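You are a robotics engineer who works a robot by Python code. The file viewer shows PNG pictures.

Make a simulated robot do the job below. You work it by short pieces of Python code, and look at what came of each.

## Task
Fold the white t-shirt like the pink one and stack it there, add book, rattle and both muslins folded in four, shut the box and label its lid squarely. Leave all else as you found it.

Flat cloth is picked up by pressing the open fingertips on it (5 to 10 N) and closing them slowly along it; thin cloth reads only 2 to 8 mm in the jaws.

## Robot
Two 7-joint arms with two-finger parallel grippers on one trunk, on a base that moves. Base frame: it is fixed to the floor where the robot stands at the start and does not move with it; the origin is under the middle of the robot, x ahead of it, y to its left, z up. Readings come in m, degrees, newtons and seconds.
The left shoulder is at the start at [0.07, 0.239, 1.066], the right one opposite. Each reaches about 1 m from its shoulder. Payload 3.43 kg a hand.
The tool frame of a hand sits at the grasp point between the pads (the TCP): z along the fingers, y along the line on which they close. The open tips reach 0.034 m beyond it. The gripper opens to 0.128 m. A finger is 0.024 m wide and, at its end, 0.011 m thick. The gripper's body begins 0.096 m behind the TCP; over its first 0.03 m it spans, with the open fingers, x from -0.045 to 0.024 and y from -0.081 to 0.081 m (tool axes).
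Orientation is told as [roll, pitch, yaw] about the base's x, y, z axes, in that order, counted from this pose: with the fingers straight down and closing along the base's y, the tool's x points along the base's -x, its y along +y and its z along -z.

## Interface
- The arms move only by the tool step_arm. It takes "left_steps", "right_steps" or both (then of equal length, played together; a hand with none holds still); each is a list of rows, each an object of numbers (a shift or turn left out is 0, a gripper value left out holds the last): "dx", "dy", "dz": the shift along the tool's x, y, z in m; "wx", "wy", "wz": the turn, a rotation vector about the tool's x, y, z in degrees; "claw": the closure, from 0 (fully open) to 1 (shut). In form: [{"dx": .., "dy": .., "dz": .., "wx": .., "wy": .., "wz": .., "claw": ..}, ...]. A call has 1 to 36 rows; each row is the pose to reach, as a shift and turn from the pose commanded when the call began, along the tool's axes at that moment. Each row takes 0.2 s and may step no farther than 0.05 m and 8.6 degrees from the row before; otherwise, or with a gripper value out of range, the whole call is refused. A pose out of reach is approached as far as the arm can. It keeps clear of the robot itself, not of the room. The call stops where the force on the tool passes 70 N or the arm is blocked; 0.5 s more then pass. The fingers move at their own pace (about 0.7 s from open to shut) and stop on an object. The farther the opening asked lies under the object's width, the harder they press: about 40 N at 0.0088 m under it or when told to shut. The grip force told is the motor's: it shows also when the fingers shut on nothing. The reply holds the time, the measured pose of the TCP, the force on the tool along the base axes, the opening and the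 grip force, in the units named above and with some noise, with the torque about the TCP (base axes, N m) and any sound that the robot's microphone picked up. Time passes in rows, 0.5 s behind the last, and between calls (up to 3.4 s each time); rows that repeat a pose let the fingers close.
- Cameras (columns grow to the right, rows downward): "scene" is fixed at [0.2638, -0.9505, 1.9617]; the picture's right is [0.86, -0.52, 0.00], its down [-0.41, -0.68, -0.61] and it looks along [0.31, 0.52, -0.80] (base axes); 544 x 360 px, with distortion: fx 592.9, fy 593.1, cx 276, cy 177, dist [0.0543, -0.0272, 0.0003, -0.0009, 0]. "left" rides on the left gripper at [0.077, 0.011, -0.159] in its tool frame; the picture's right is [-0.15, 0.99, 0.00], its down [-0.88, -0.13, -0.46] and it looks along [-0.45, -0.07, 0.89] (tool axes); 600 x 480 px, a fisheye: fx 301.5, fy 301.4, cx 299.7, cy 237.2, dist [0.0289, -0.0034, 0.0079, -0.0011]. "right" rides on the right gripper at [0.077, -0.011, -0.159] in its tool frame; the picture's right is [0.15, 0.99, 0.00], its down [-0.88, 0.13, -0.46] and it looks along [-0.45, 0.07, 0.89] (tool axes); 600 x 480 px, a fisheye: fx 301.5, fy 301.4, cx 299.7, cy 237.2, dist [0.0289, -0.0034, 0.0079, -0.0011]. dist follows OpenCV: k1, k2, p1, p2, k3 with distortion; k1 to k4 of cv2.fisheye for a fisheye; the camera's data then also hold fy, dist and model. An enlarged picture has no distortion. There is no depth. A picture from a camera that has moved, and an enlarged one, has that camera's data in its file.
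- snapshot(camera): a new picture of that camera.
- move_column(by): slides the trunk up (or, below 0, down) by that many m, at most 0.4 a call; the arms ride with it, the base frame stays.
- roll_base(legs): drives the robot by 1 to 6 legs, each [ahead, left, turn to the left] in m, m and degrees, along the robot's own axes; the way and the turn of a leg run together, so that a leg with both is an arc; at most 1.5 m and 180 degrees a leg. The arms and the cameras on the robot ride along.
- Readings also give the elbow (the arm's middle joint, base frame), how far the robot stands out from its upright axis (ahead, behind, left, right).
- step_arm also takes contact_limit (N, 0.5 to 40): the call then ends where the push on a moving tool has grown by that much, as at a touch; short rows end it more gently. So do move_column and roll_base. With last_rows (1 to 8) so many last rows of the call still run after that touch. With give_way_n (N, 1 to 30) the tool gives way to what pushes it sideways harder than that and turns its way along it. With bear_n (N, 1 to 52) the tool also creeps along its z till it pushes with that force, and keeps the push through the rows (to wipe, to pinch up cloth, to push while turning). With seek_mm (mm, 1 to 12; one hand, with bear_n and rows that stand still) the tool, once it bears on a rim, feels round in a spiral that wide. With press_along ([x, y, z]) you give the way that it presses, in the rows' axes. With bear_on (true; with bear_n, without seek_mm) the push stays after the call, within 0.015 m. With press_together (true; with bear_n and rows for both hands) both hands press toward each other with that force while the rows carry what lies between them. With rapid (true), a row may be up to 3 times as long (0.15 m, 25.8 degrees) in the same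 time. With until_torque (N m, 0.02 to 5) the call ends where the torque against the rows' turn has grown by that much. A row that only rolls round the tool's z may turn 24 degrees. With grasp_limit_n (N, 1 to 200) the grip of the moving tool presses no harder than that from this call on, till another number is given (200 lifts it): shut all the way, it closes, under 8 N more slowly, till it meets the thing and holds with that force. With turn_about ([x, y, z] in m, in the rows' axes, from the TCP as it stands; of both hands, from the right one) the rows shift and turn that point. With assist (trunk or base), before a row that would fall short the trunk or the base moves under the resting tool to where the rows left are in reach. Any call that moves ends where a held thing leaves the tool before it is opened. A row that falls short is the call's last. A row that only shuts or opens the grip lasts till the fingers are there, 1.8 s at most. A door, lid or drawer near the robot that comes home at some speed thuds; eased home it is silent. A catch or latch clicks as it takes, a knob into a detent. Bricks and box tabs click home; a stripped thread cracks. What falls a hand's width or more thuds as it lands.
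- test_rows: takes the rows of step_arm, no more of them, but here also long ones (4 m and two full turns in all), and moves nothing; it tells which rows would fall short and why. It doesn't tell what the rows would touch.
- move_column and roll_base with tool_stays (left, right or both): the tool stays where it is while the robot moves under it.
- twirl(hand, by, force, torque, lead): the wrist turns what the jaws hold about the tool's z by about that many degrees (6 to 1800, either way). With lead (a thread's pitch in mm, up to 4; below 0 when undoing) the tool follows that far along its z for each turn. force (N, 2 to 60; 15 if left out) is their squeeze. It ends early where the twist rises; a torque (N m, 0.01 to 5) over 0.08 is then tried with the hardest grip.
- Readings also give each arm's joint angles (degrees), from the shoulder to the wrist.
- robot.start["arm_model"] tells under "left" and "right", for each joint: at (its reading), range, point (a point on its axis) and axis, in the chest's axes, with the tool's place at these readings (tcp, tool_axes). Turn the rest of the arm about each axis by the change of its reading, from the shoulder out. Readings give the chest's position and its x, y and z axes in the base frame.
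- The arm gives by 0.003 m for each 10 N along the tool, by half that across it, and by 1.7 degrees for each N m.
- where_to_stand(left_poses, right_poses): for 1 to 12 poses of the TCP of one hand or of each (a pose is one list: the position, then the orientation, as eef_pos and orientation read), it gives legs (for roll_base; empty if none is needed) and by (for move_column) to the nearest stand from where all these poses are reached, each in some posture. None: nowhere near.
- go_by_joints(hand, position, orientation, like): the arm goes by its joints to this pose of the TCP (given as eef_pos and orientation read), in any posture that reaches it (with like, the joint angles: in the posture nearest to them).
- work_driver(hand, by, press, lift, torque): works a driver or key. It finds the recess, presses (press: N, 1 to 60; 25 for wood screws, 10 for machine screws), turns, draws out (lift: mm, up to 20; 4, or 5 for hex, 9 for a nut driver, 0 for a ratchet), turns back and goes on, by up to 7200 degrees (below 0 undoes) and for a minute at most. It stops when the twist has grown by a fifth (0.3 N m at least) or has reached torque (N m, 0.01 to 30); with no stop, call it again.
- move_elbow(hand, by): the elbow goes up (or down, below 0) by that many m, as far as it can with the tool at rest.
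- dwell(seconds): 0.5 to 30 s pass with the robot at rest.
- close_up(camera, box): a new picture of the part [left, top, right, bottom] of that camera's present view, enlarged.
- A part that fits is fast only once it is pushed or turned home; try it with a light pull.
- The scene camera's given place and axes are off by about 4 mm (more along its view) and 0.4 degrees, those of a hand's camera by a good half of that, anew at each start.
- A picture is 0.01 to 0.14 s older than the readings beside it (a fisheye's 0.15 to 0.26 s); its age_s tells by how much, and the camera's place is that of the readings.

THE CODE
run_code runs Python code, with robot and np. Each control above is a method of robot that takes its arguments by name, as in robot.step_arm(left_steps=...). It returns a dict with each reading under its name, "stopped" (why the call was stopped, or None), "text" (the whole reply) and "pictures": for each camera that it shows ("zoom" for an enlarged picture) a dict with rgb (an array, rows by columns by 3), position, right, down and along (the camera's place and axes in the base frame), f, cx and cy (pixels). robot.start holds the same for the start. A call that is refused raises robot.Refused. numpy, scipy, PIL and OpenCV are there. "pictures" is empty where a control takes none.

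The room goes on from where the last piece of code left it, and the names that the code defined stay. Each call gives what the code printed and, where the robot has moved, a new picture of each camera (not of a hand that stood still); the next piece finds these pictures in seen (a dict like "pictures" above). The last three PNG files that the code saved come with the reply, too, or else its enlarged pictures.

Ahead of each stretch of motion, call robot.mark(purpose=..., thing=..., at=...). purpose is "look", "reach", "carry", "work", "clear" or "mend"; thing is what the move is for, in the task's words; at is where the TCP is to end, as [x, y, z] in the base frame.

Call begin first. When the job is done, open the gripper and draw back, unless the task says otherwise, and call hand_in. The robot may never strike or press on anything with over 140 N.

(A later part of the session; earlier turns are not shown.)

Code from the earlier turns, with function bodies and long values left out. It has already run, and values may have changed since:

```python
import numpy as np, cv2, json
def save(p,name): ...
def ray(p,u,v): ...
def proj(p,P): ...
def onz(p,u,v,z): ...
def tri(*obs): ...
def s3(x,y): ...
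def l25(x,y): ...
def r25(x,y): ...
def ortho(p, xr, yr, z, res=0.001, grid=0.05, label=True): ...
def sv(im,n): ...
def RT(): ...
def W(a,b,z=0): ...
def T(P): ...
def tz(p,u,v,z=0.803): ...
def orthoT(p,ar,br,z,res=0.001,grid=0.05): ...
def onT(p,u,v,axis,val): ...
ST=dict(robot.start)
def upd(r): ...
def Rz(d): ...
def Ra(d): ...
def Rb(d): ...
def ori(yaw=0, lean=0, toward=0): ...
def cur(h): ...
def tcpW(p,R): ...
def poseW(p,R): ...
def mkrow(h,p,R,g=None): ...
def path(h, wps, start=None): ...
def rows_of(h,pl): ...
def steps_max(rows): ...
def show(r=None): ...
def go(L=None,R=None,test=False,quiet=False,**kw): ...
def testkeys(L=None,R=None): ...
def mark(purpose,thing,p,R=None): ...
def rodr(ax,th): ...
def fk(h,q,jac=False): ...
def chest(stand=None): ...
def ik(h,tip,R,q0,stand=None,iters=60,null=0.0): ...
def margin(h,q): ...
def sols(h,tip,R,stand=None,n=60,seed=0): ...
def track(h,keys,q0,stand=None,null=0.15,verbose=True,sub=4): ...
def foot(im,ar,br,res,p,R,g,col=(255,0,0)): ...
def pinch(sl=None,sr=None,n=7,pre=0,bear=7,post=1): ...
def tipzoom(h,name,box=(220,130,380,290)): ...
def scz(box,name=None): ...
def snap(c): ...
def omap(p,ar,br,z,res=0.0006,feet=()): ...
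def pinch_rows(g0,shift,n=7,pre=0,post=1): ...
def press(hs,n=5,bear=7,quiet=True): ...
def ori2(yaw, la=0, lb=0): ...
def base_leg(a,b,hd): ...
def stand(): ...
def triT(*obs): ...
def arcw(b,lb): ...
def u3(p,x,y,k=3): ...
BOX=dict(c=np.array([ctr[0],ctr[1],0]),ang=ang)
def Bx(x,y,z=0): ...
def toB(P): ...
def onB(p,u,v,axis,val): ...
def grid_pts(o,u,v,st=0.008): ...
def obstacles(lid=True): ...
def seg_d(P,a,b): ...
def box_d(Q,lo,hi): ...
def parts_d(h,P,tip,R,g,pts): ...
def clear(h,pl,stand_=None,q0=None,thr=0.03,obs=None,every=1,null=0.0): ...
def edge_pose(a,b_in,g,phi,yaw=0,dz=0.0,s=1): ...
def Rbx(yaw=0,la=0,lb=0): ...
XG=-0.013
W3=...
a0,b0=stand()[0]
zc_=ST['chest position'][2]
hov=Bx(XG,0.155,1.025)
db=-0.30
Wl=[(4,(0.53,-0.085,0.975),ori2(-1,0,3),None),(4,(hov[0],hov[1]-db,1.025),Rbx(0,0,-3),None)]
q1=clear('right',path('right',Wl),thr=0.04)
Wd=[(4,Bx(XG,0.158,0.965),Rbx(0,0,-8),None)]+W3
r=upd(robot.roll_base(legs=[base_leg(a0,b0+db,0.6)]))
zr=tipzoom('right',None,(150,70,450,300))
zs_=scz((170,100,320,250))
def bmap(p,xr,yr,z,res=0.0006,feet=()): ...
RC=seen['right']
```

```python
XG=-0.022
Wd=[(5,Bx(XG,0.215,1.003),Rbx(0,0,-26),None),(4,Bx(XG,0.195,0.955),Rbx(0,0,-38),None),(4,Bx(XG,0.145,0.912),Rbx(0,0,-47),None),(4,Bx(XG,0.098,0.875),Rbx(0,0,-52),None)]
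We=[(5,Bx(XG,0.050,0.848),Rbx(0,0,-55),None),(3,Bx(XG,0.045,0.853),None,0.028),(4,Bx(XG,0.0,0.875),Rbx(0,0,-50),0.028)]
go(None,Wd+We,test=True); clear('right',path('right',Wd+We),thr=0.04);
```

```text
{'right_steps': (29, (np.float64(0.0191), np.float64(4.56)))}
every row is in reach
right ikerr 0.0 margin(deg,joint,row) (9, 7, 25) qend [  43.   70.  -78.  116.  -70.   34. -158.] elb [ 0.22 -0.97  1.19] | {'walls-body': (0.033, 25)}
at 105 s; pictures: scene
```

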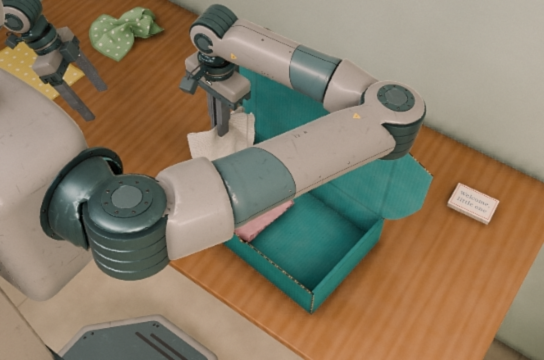

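```python
mark('carry','white t-shirt',Bx(XG,0.05,0.848),Rbx(0,0,-55))
r=go(None,Wd)
zr=tipzoom('right',None,(150,70,450,300)); zs_=scz((170,130,320,260)); sv(np.hstack([zr['rgb'],cv2.resize(zs_['rgb'],(910,600))]),'p3.png')
```

```text
left tip [ 0.4281 -0.0501  0.9406] z [ 0.16 -0.34 -0.93] y [ 0.87  0.5  -0.03] F [-0.7  0.5 -0.8] gap 0.0903 gf 0.0 J [80.0, 78.6, -104.2, 137.5, 71.8, -53.6, 0.9] elb [0.2  0.31 1.29]
right tip [ 0.4661 -0.4469  0.8754] z [ 0.07  0.78 -0.62] y [0.06 0.61 0.79] F [ 0.6 -2.   2.3] gap 0.0067 gf 21.1 J [46.4, 59.2, -82.4, 119.3, -89.9, 29.6, -134.4] elb [ 0.28 -0.93  1.15]
t 109.1 stopped None
  > right joints allow a turn about the tool's z of: [300.0, -30.0]
at 109 s; pictures: scene, right, p3.png
```

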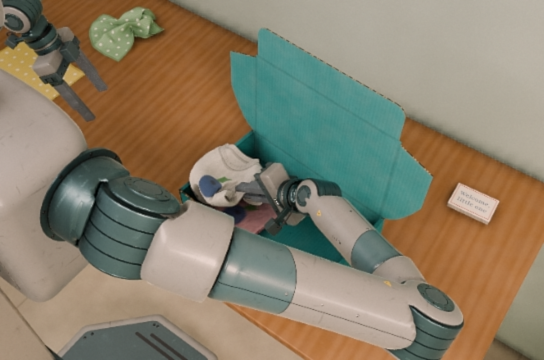

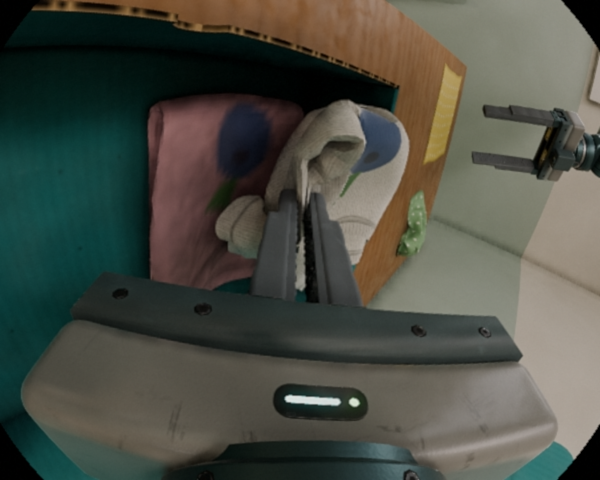

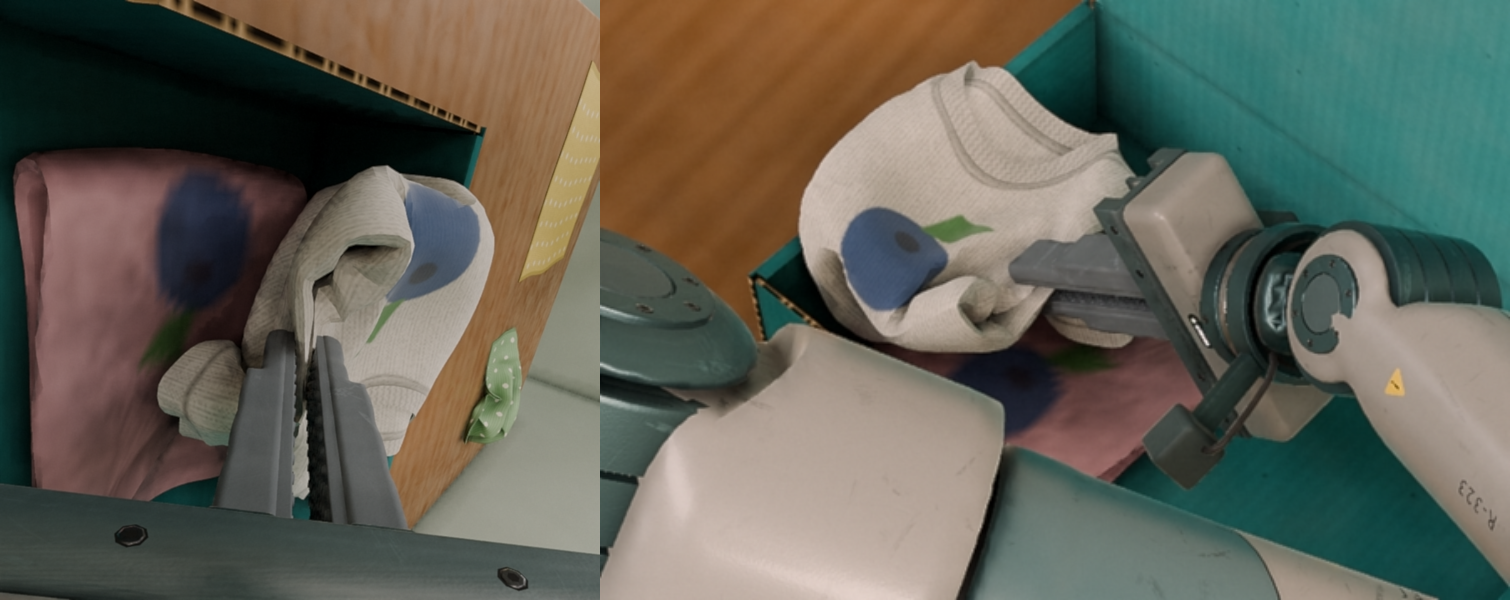

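```python
zr2=robot.close_up(camera='right',box=[200,90,420,290])['pictures']['zoom']; zs2=scz((180,135,280,215))
sv(np.hstack([cv2.resize(zr2['rgb'],(900,900),interpolation=cv2.INTER_CUBIC),cv2.resize(zs2['rgb'],(1088,716),interpolation=cv2.INTER_CUBIC)[:716].tolist() and np.vstack([cv2.resize(zs2['rgb'],(1088,716),interpolation=cv2.INTER_CUBIC),np.zeros((184,1088,3),np.uint8)])]),'p4.png')
sc=lambda x,y:(zs_,(x-600)*544/910,y*358/600)
print('droop',toB(triT((zr,200,385),sc(1095,325))[0]).round(3),triT((zr,200,385),sc(1095,325))[1])
print('berry dot',toB(triT((zr,424,273),sc(908,242))[0]).round(3))
print('leaf',toB(triT((zr,368,343),sc(992,230))[0]).round(3))
```

```text
droop [-0.01   0.069  0.847] [0.0001, 0.0001]
berry dot [-0.062  0.144  0.9  ]
leaf [-0.029  0.122  0.893]
at 109 s; pictures: p4.png
```

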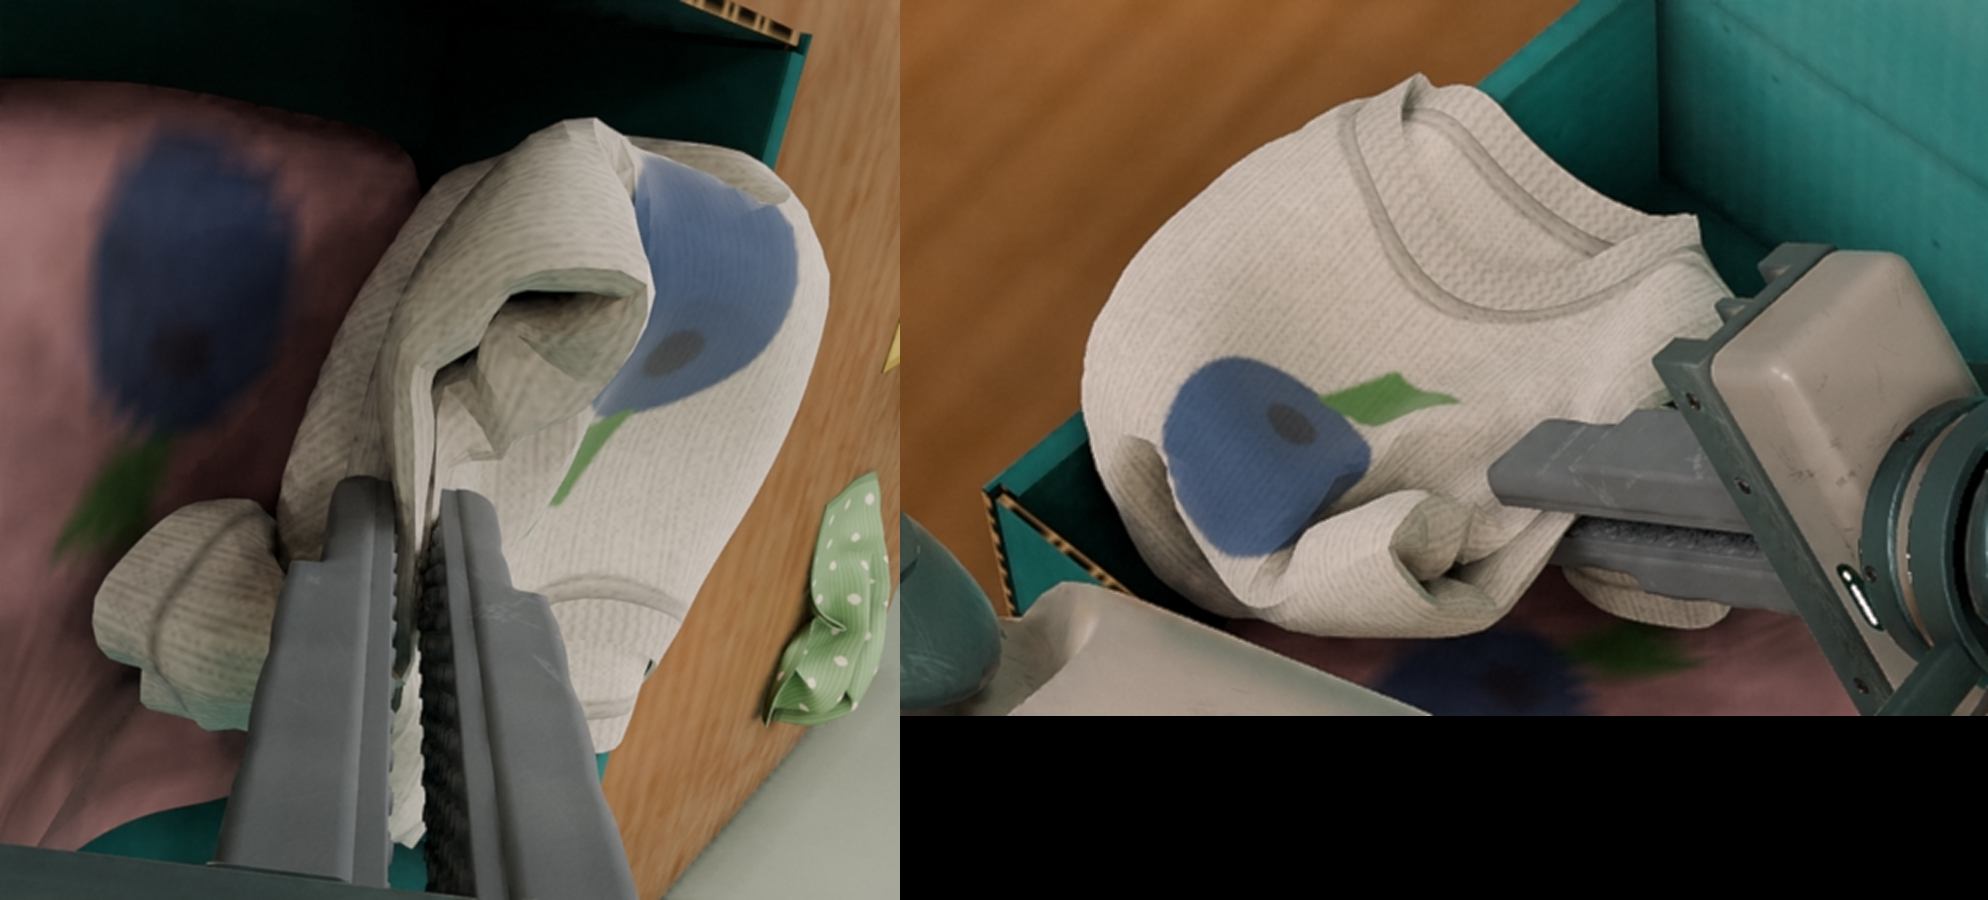

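```python
def roll(R,d): return R@Rz(d)
Wf=[(4,Bx(-0.014,0.072,0.888),roll(Rbx(0,0,-60),8),None),(4,Bx(-0.008,0.045,0.892),roll(Rbx(0,0,-66),18),None)]
go(None,Wf,test=True); clear('right',path('right',Wf),thr=0.04)
r=go(None,Wf)
def two(rbox,sbox,name,h='right'):
    a=robot.close_up(camera=h,box=list(rbox))['pictures']['zoom']; b=scz(sbox)
    sv(np.hstack([cv2.resize(a['rgb'],(720,720),interpolation=cv2.INTER_CUBIC),cv2.copyMakeBorder(cv2.resize(b['rgb'],None,fx=2,fy=2,interpolation=cv2.INTER_CUBIC),0,720-2*b['rgb'].shape[0],0,0,0)]),name); return a,b
zr2,zs2=two((180,70,440,310),(180,140,310,240),'p5.png')
```

```text
{'right_steps': (8, (np.float64(0.0081), np.float64(2.91)))}
every row is in reach
right ikerr 0.0 margin(deg,joint,row) (7, 7, 8) qend [  32.   64.  -68.  109.  -46.   35. -165.] elb [ 0.22 -0.95  1.14] | {'walls-body': (0.021, 8)}
left tip [ 0.4282 -0.0503  0.9407] z [ 0.16 -0.34 -0.93] y [ 0.87  0.5  -0.03] F [-0.6  0.4 -0.7] gap 0.0903 gf 0.0 J [80.0, 78.6, -104.2, 137.5, 71.8, -53.6, 0.9] elb [0.2  0.31 1.29]
right tip [ 0.4761 -0.5012  0.8917] z [ 0.08  0.91 -0.4 ] y [0.34 0.36 0.87] F [ 1.2 -1.8  3.1] gap 0.0067 gf 20.9 J [31.2, 63.6, -66.5, 109.1, -46.9, 35.3, -164.0] elb [ 0.22 -0.95  1.14]
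t 112.1 stopped None
  > right joints allow a turn about the tool's z of: [360.0, -20.0]
at 113 s; pictures: scene, right, p5.png
```

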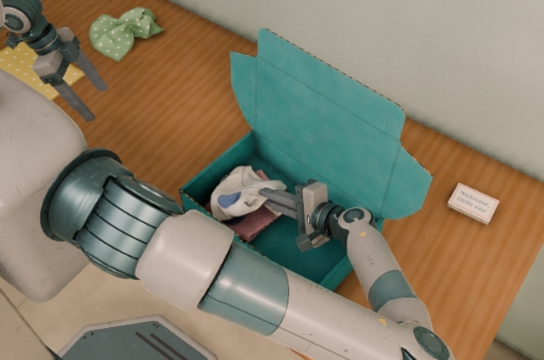

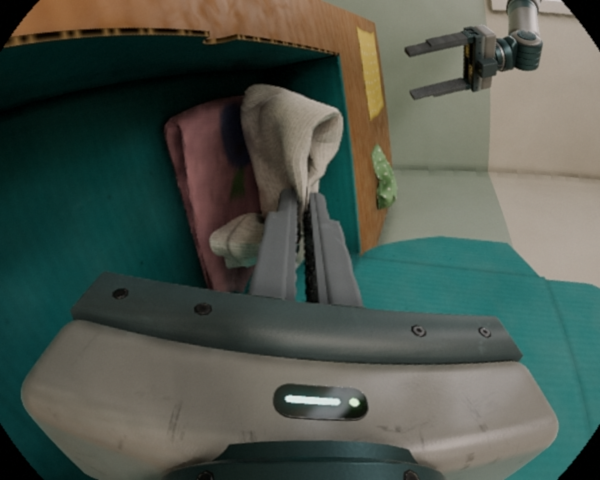

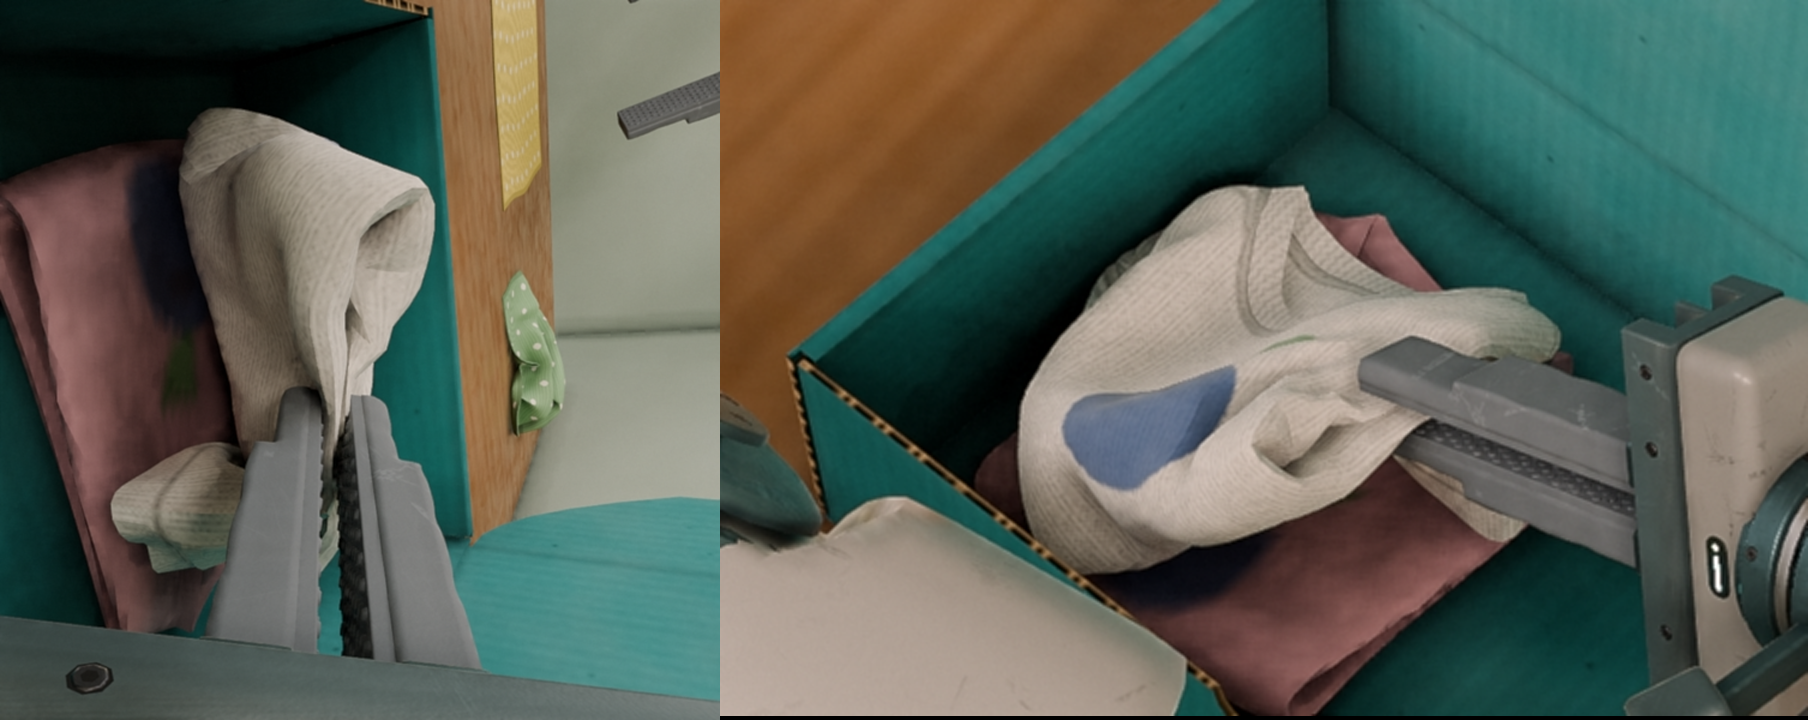

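```python
Wg=[(4,Bx(0.016,0.040,0.878),roll(Rbx(0,0,-63),18),None),(4,Bx(-0.004,0.040,0.858),roll(Rbx(0,0,-60),12),None),(4,Bx(-0.028,0.042,0.846),roll(Rbx(0,0,-58),0),None)]
go(None,Wg,test=True); clear('right',path('right',Wg),thr=0.04)
r=go(None,Wg)
zr2,zs2=two((180,70,440,310),(180,140,310,240),'p6.png')
```

```text
{'right_steps': (12, (np.float64(0.0104), np.float64(3.04)))}
every row is in reach
right ikerr 0.0001 margin(deg,joint,row) (2, 7, 12) qend [  32.   63.  -71.  111.  -62.   31. -170.] elb [ 0.22 -0.95  1.13] | {'walls-body': (0.016, 5), 'walls-cam': (0.03, 12), 'walls-wrist': (0.036, 11), 'lid-block': (0.032, 4)}
left tip [ 0.4282 -0.0503  0.9407] z [ 0.16 -0.34 -0.93] y [ 0.87  0.5  -0.03] F [-0.2  0.4 -0.8] gap 0.0903 gf 0.0 J [80.1, 78.6, -104.2, 137.5, 71.9, -53.6, 0.9] elb [0.2  0.31 1.29]
right tip [ 0.4547 -0.5022  0.8459] z [ 0.08  0.84 -0.53] y [0.06 0.53 0.85] F [ 1.2 -2.7  2.8] gap 0.0067 gf 20.8 J [33.0, 63.6, -72.6, 111.6, -62.6, 30.6, -169.0] elb [ 0.22 -0.95  1.14]
t 119.6 stopped None
  > right joints allow a turn about the tool's z of: [360.0, -10.0]
at 120 s; pictures: scene, right, p6.png
```

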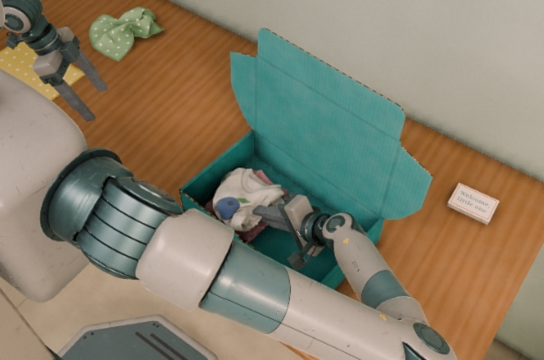

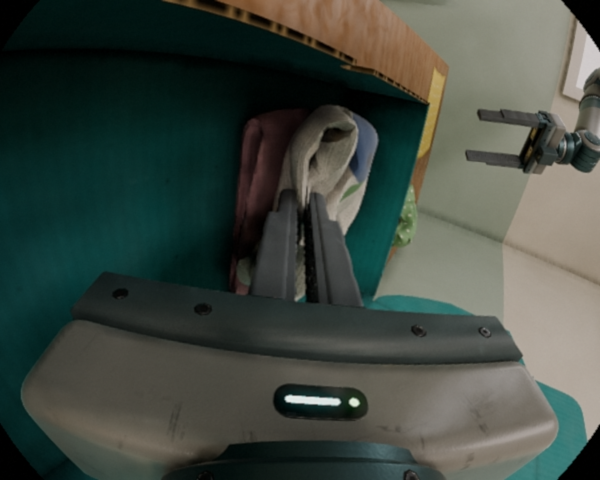

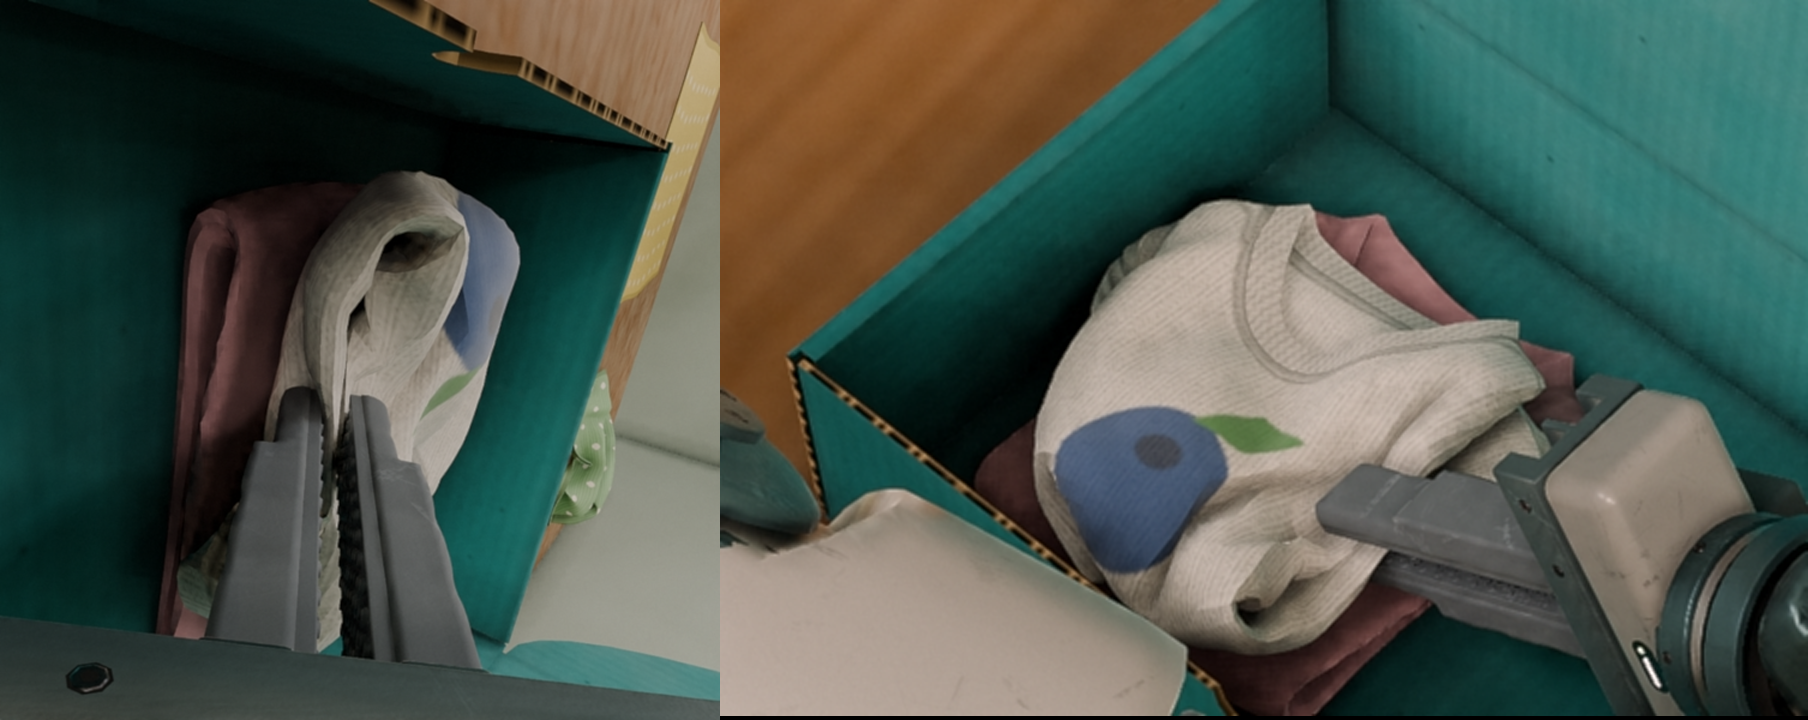

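```python
mark('clear','white t-shirt',Bx(-0.04,0.01,0.92))
Wh=[(3,Bx(-0.026,0.034,0.853),roll(Rbx(0,0,-56),0),0.026),(4,Bx(-0.028,-0.005,0.876),Rbx(0,0,-48),0.03),(6,Bx(-0.035,0.0,0.935),Rbx(0,0,-15),0.04)]
go(None,Wh,test=True); clear('right',path('right',Wh),thr=0.03)
r=go(None,Wh)
zr2,zs2=two((200,60,500,300),(180,140,310,240),'p7.png')
```

```text
{'right_steps': (13, (np.float64(0.014), np.float64(5.5)))}
every row is in reach
right ikerr 0.0 margin(deg,joint,row) (4, 7, 1) qend [  63.   59.  -81.  134. -107.   75. -100.] elb [ 0.32 -0.93  1.21] | {'walls-body': (0.021, 3)}
left tip [ 0.4282 -0.05    0.9406] z [ 0.16 -0.34 -0.93] y [ 0.87  0.5  -0.03] F [-0.3  0.3 -0.7] gap 0.0903 gf 0.1 J [80.0, 78.6, -104.2, 137.6, 71.8, -53.6, 0.9] elb [0.2  0.31 1.29]
right tip [ 0.4443 -0.5428  0.9351] z [ 0.03  0.26 -0.97] y [0.09 0.96 0.26] F [-0.6 -1.5 -0.3] gap 0.0385 gf 0.0 J [63.1, 58.6, -80.2, 135.1, -107.0, 75.4, -99.1] elb [ 0.32 -0.93  1.21]
t 123.3 stopped None
  > right joints allow a turn about the tool's z of: [280.0, -70.0]
at 123 s; pictures: scene, right, p7.png
```

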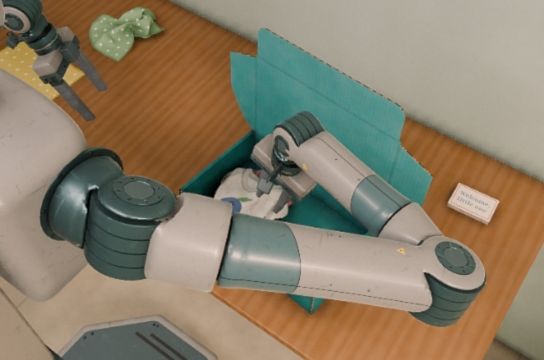

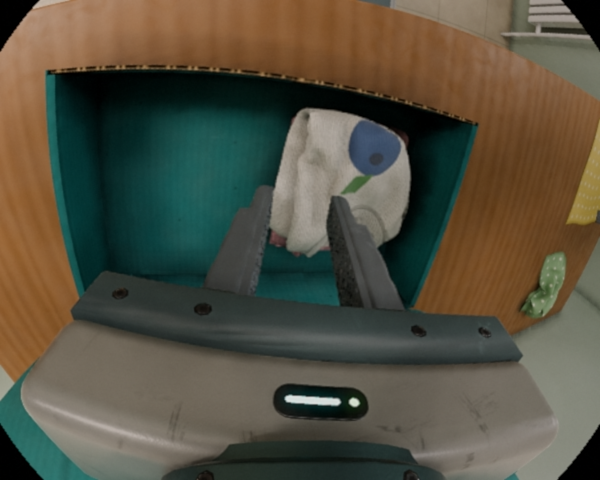

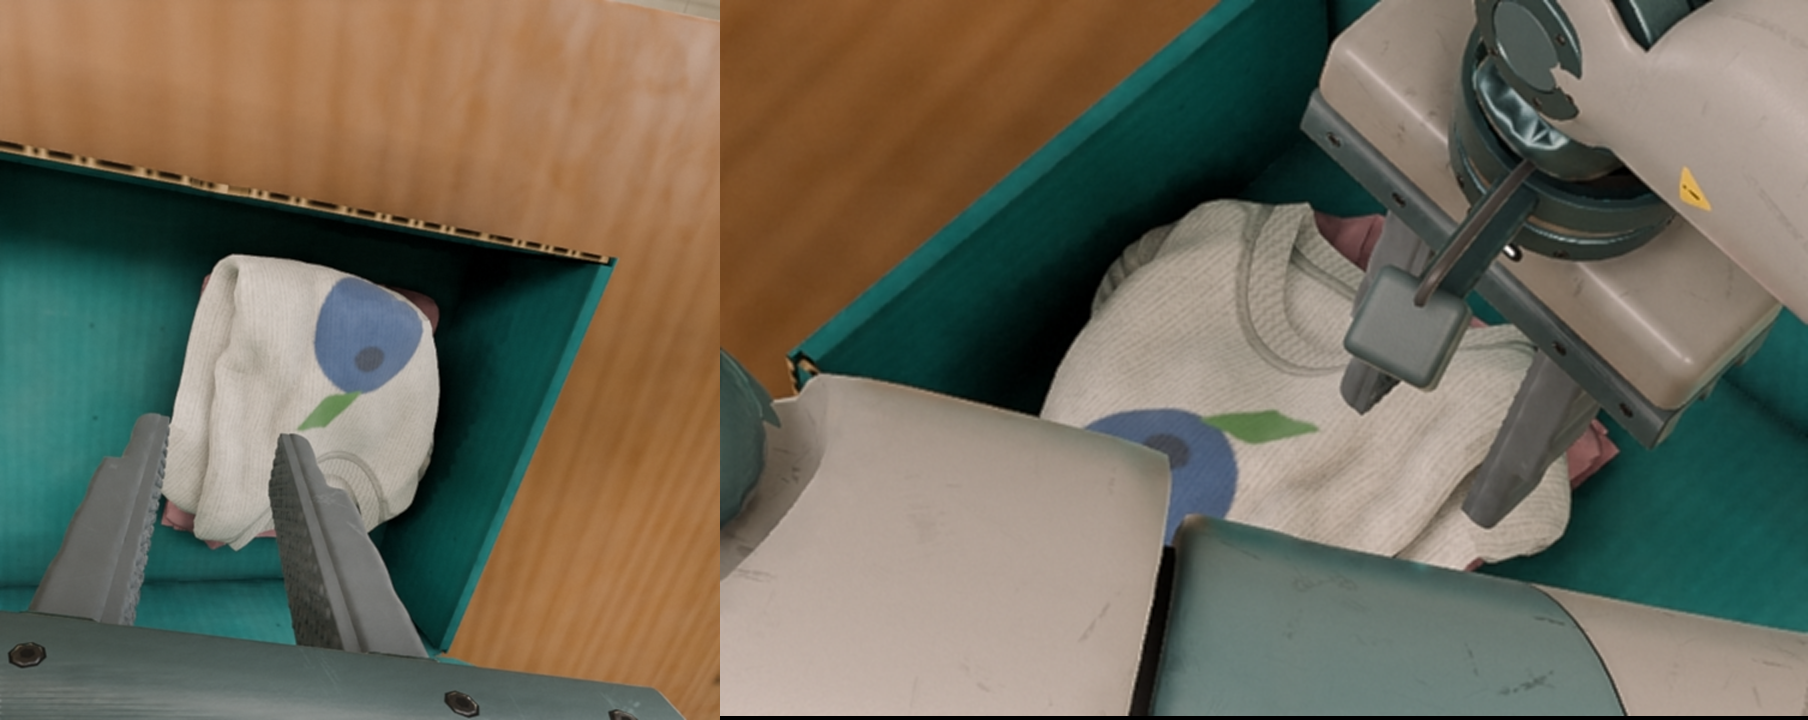

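```python
zr3=robot.close_up(camera='right',box=[255,95,425,270])['pictures']['zoom']
ra=lambda x,y:(zr2,x*600/720,y*600/720); sb=lambda x,y:(zs2,(x-720)/2,y/2)
def tB(*o):
    X,e=triT(*o); return toB(X).round(3),e
print('berry dot',tB(ra(370,359),sb(1165,450)))
print('leaf tip',tB(ra(298,430),sb(1319,428)))
print('leaf root',tB(ra(357,394),sb(1208,417)))
print('neck L',tB(ra(368,533),sb(1311,205)))
print('neck R',tB(ra(236,550),sb(1519,322)))
sv(np.hstack([cv2.resize(zr3['rgb'],(800,800),interpolation=cv2.INTER_CUBIC),bmap(zr3,(-.12,.12),(-.03,.21),0.84,0.0003)[:800]]),'p8.png')
```

```text
berry dot (array([-0.066,  0.084,  0.882]), [0.0008, 0.0008])
leaf tip (array([-0.035,  0.047,  0.897]), [0.0001, 0.0001])
leaf root (array([-0.05 ,  0.08 ,  0.885]), [0.0012, 0.0012])
neck L (array([0.053, 0.137, 0.843]), [0.0031, 0.0031])
neck R (array([0.066, 0.054, 0.839]), [0.0024, 0.0024])
at 123 s; pictures: p8.png
```

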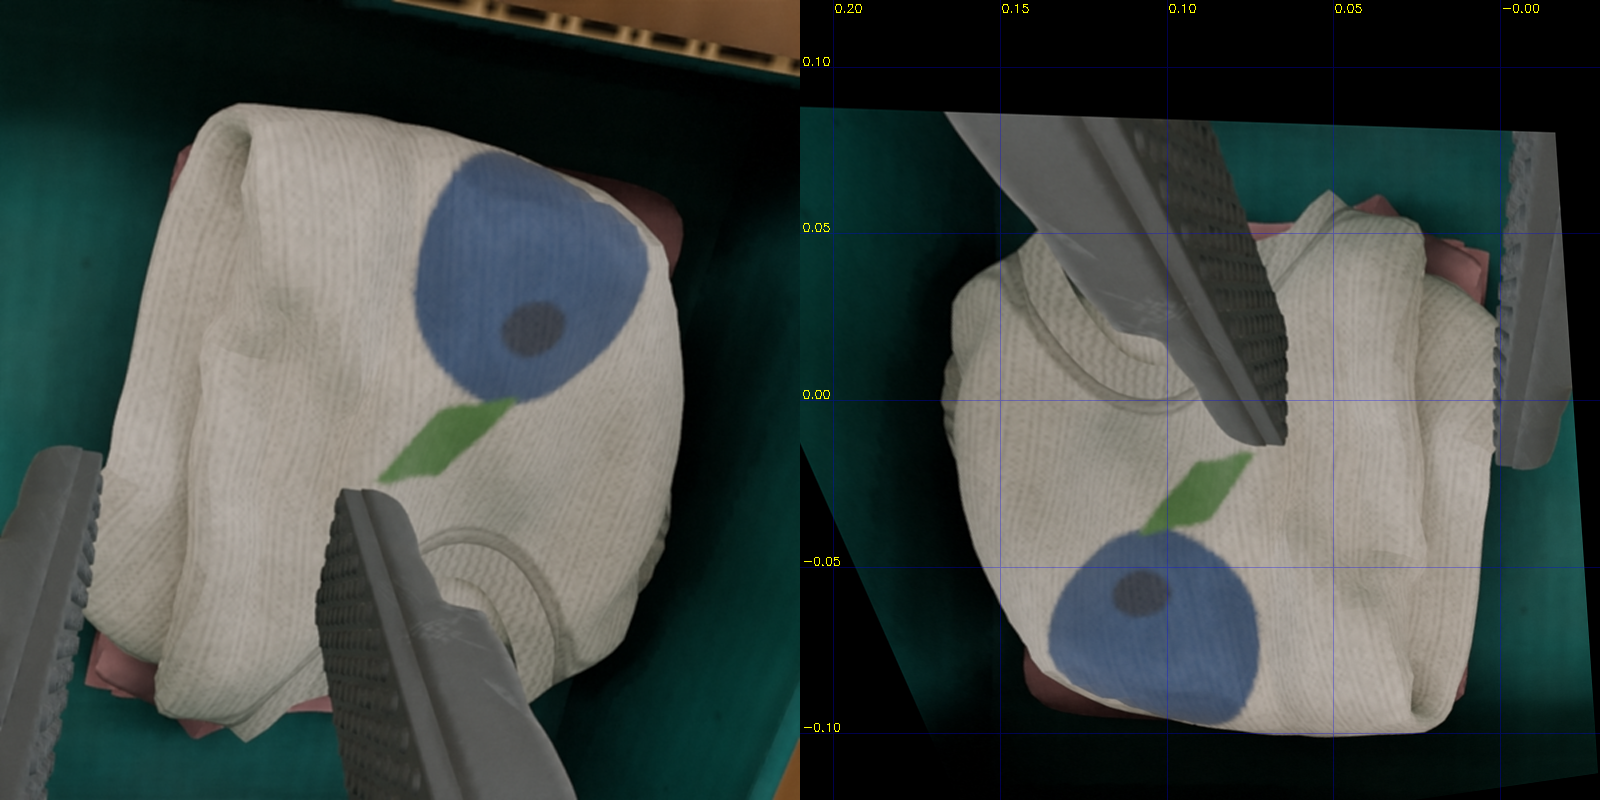

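```python
mark('mend','white t-shirt',Bx(-0.06,0.15,0.84))
Lw=[(6,(0.45,-0.19,0.955),ori2(-30,-5,12),0.07),(6,Bx(-0.045,0.205,0.935),Rbx(0,0,5),0.07)]
go(Lw,None,test=True); clear('left',path('left',Lw),thr=0.04)
r=go(Lw,None)
zl3=robot.close_up(camera='left',box=[90,90,300,300])['pictures']['zoom']
sv(np.hstack([cv2.resize(zl3['rgb'],(800,800),interpolation=cv2.INTER_CUBIC),bmap(zl3,(-.12,.12),(-.03,.21),0.84,0.0003)[:800]]),'p9.png')
```

```text
{'left_steps': (12, (np.float64(0.0265), np.float64(5.12)))}
every row is in reach
left ikerr 0.0 margin(deg,joint,row) (5, 4, 3) qend [ 78.  21. -96. 122.  75. -82.  96.] elb [0.49 0.02 1.23] | {}
left tip [ 0.4536 -0.3391  0.9356] z [-0.01 -0.08 -1.  ] y [ 0.09  0.99 -0.08] F [-0.5  0.5  0.6] gap 0.0703 gf 0.1 J [78.4, 20.8, -95.6, 122.4, 75.0, -83.0, 96.7] elb [0.49 0.02 1.23]
right tip [ 0.444  -0.5439  0.9348] z [ 0.02  0.26 -0.97] y [0.09 0.96 0.26] F [-0.4 -0.9  0. ] gap 0.0385 gf 0.0 J [63.1, 58.6, -80.2, 135.4, -107.1, 75.5, -98.9] elb [ 0.32 -0.93  1.21]
t 126.2 stopped None
  > left joints allow a turn about the tool's z of: [270.0, -90.0]
at 126 s; pictures: scene, left, p9.png
```

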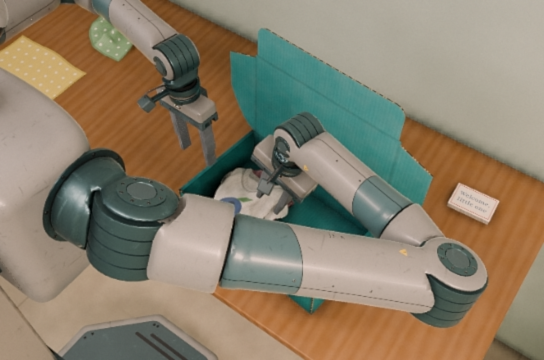

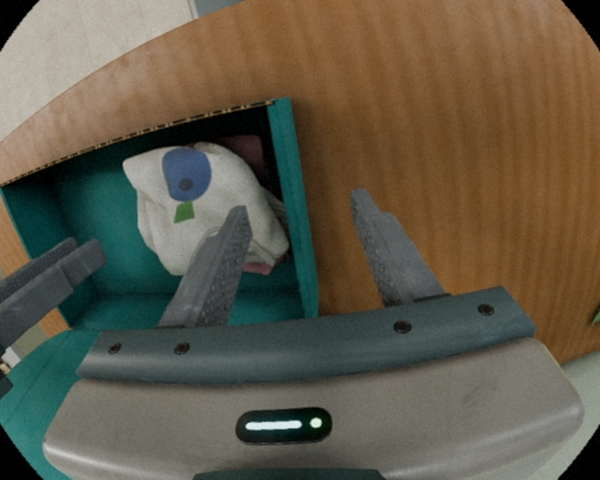

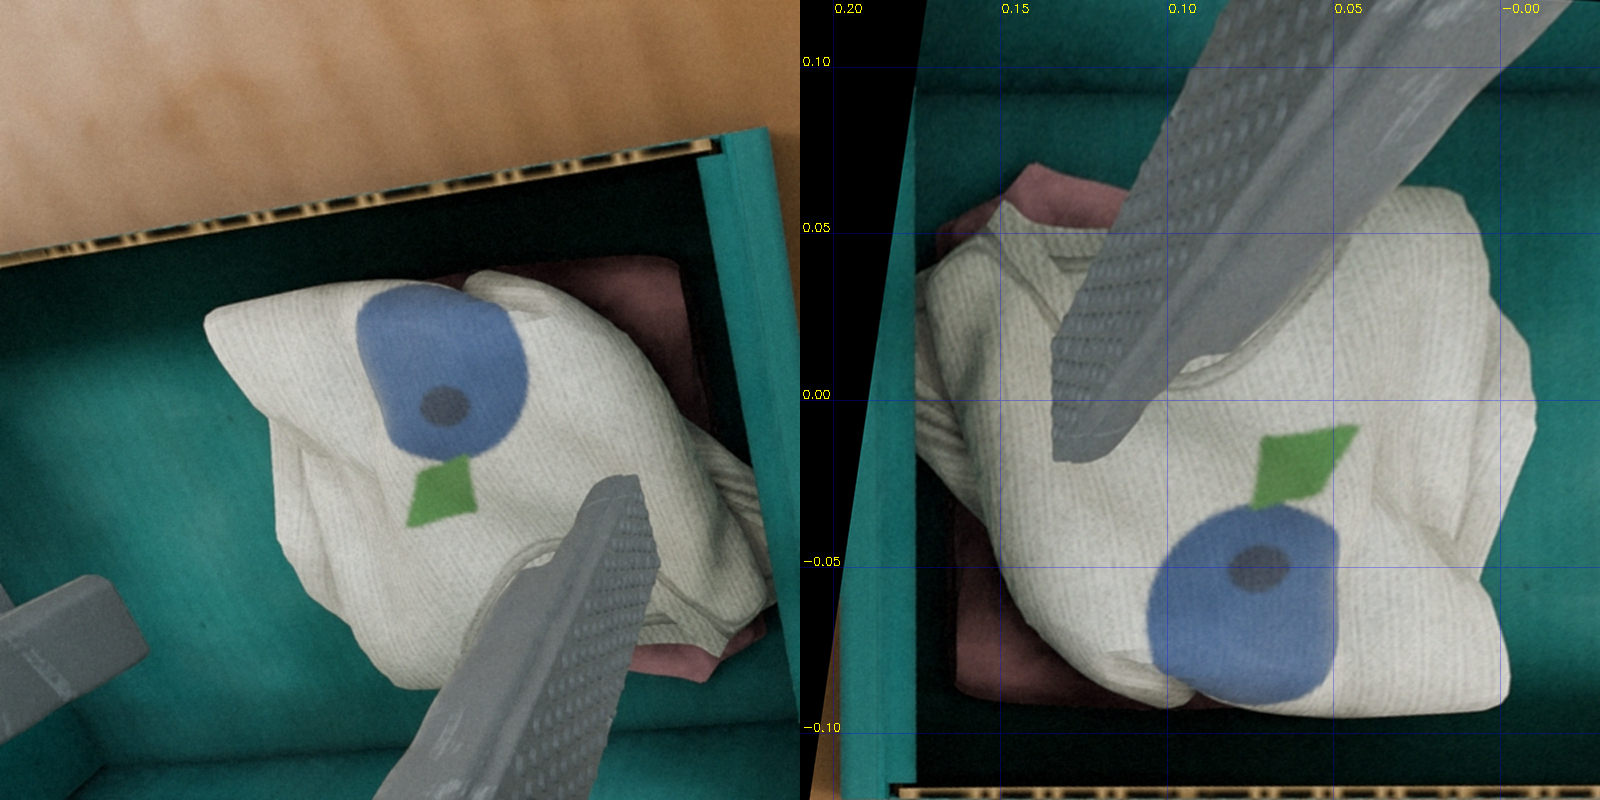

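```python
k8=lambda p,x,y:(p,(x+.5)*600/800-.5,(y+.5)*600/800-.5)
print('berry dot',tB(k8(zr3,533,329),k8(zl3,444,406)))
print('leaf tip',tB(k8(zr3,379,484),k8(zl3,407,527)))
print('leaf root',tB(k8(zr3,515,399),k8(zl3,466,456)))
print('near right corner',tB(k8(zr3,240,105),k8(zl3,205,320)))
print('berry bottom',tB(k8(zr3,520,160),k8(zl3,430,285)))
def gam(im,g=0.6): return (255*(im/255.)**g).astype(np.uint8)
za=robot.close_up(camera='left',box=[190,120,300,290])['pictures']['zoom']; zb_=scz((205,155,275,215))
sv(np.hstack([gam(cv2.resize(za['rgb'],(720,720),interpolation=cv2.INTER_CUBIC)),gam(cv2.copyMakeBorder(cv2.resize(zb_['rgb'],None,fx=2,fy=2,interpolation=cv2.INTER_CUBIC),0,4,0,0,0))]),'p1.png')
```

```text
berry dot (array([-0.061,  0.09 ,  0.871]), [0.0029, 0.0029])
leaf tip (array([-0.022,  0.062,  0.868]), [0.003, 0.003])
leaf root (array([-0.044,  0.091,  0.869]), [0.0032, 0.0032])
near right corner (array([-0.096,  0.017,  0.862]), [0.0041, 0.0041])
berry bottom (array([-0.094,  0.087,  0.851]), [0.0027, 0.0027])
at 126 s; pictures: p1.png
```

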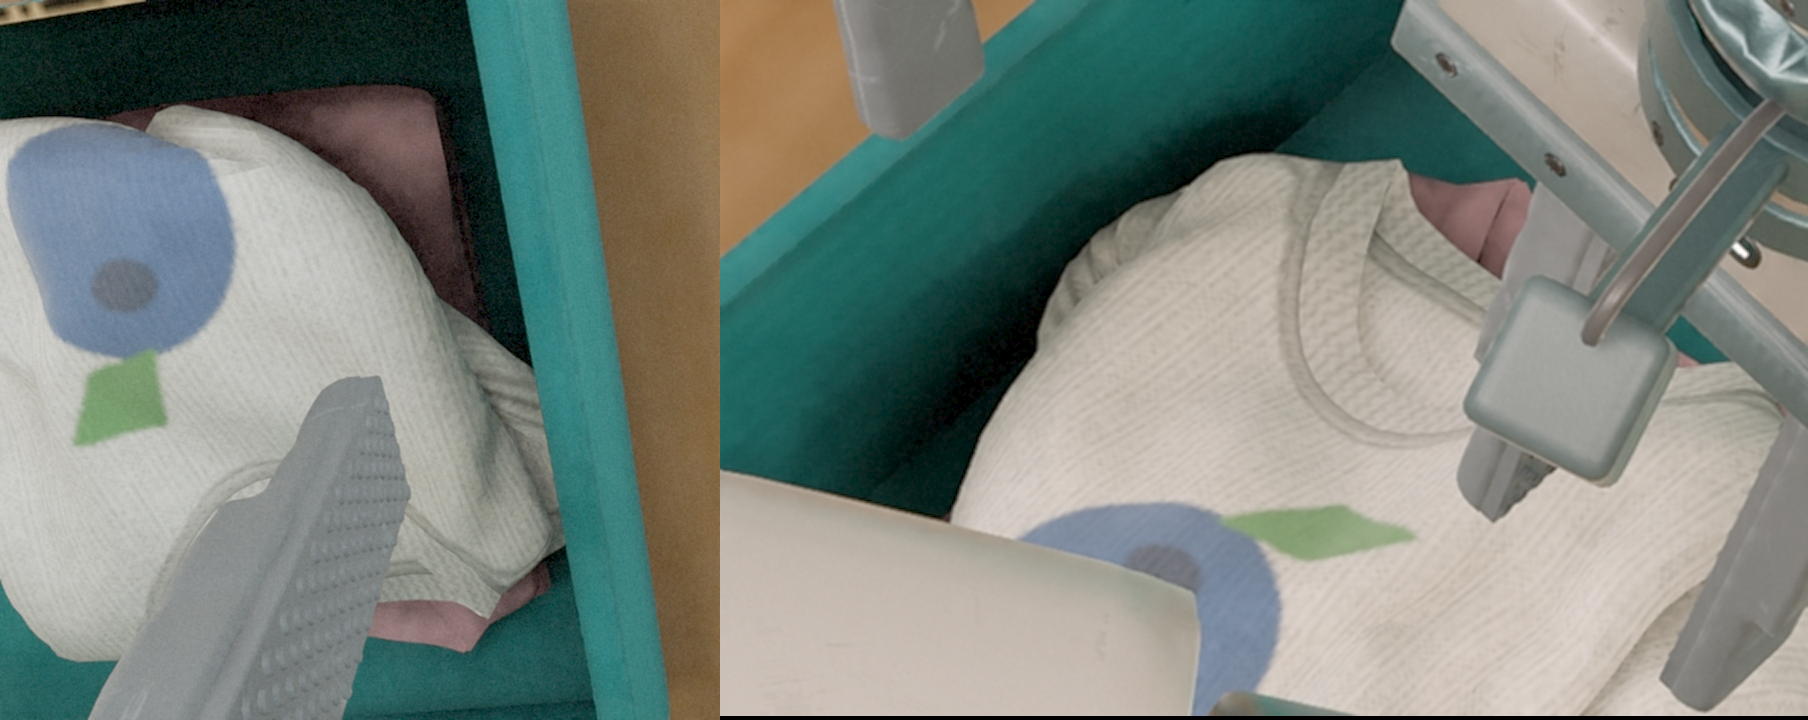

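```python
LC=seen['left']
pF=Bx(-0.081,0.068,0.833); RF=Rbx(-90,7,0)
sv(np.hstack([bmap(LC,(-.15,.05),(-.03,.21),0.889,0.0004,[(pF+0.056*np.array(-RF[:,2]),RF,0.036+0.016)]),bmap(LC,(-.15,.05),(-.03,.21),0.845,0.0004,[(pF,RF,0.036)])]),'p2.png')
Lw=[(6,Bx(-0.065,0.14,0.93),Rbx(-45,3,3),0.05),(6,Bx(-0.075,0.068,0.895),RF,0.036),(4,pF,RF,None)]
Rw=[(8,Bx(-0.03,-0.13,0.955),Rbx(0,0,-18),None)]
go(Lw,Rw,test=True); clear('left',path('left',Lw),thr=0.04); clear('right',path('right',Rw),thr=0.04);
```

```text
{'left_steps': (16, (np.float64(0.019), np.float64(7.53))), 'right_steps': (16, (np.float64(0.0166), np.float64(0.36)))}
every row is in reach
left ikerr 0.0 margin(deg,joint,row) (20, 2, 16) qend [  74.   -3. -107.   99.   78.  -76.    9.] elb [ 0.5  -0.15  1.19] | {'walls-fing': (0.007, 16)}
right ikerr 0.0 margin(deg,joint,row) (9, 4, 1) qend [  62.   79.  -78.  130.  -93.   67. -126.] elb [ 0.2  -1.    1.27] | {}
at 126 s; pictures: scene, p2.png
```

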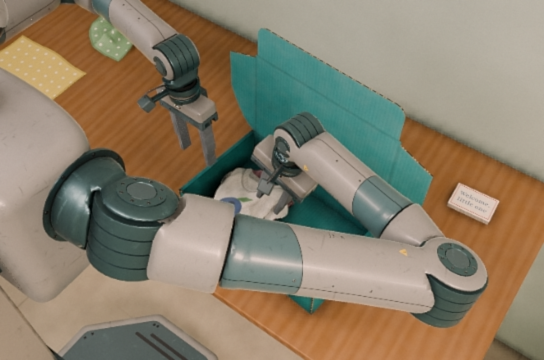

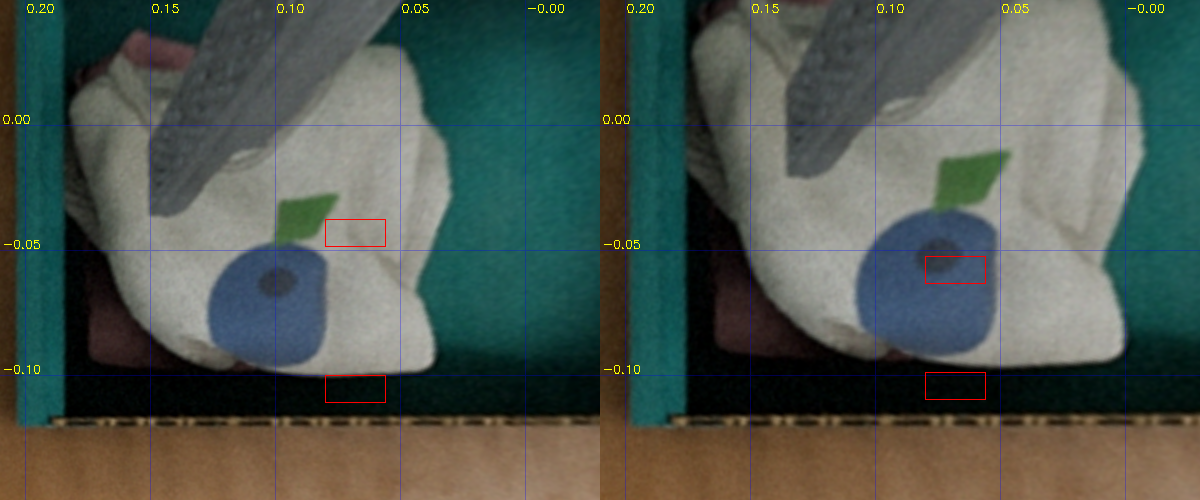

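```python
Lw=[(6,Bx(-0.065,0.14,0.93),Rbx(-45,3,3),0.05),(6,pF-0.062*RF[:,2],RF,0.036)]
r=go(Lw,Rw,quiet=True)
r=go([(5,pF,RF,None)],None,contact_limit=8)
za=robot.close_up(camera='left',box=[190,70,420,290])['pictures']['zoom']; zb_=robot.close_up(camera='right',box=[330,100,500,260])['pictures']['zoom']
sv(gam(np.hstack([za['rgb'],zb_['rgb']]),0.8),'p3.png')
```

```text
left tip [ 0.4069 -0.4711  0.8377] z [-0.11  0.01 -0.99] y [ 0.99 -0.1  -0.11] F [-0.8  0.7  4.3] gap 0.0363 gf 0.2 J [74.4, -2.1, -106.7, 100.7, 77.6, -76.3, 9.6] elb [ 0.5  -0.15  1.19]
right tip [ 0.4381 -0.6717  0.9547] z [ 0.03  0.31 -0.95] y [0.09 0.95 0.31] F [-0.2 -1.9  0.6] gap 0.0385 gf 0.1 J [61.1, 79.0, -76.4, 130.8, -93.7, 67.1, -124.7] elb [ 0.2  -1.    1.27]
t 133.2 stopped stopped in row 5 (left hand): the force on the tool changed by as much as was asked; the commanded pose now lies on the row's line, as far along as the tool got
  > left joints allow a turn about the tool's z of: [180.0, -180.0]
  > stopped in row 5 (left hand): the force on the tool changed by as much as was asked; the commanded pose now lies on the row's line, as far along as the tool got
at 134 s; pictures: scene, right, left, p3.png
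```

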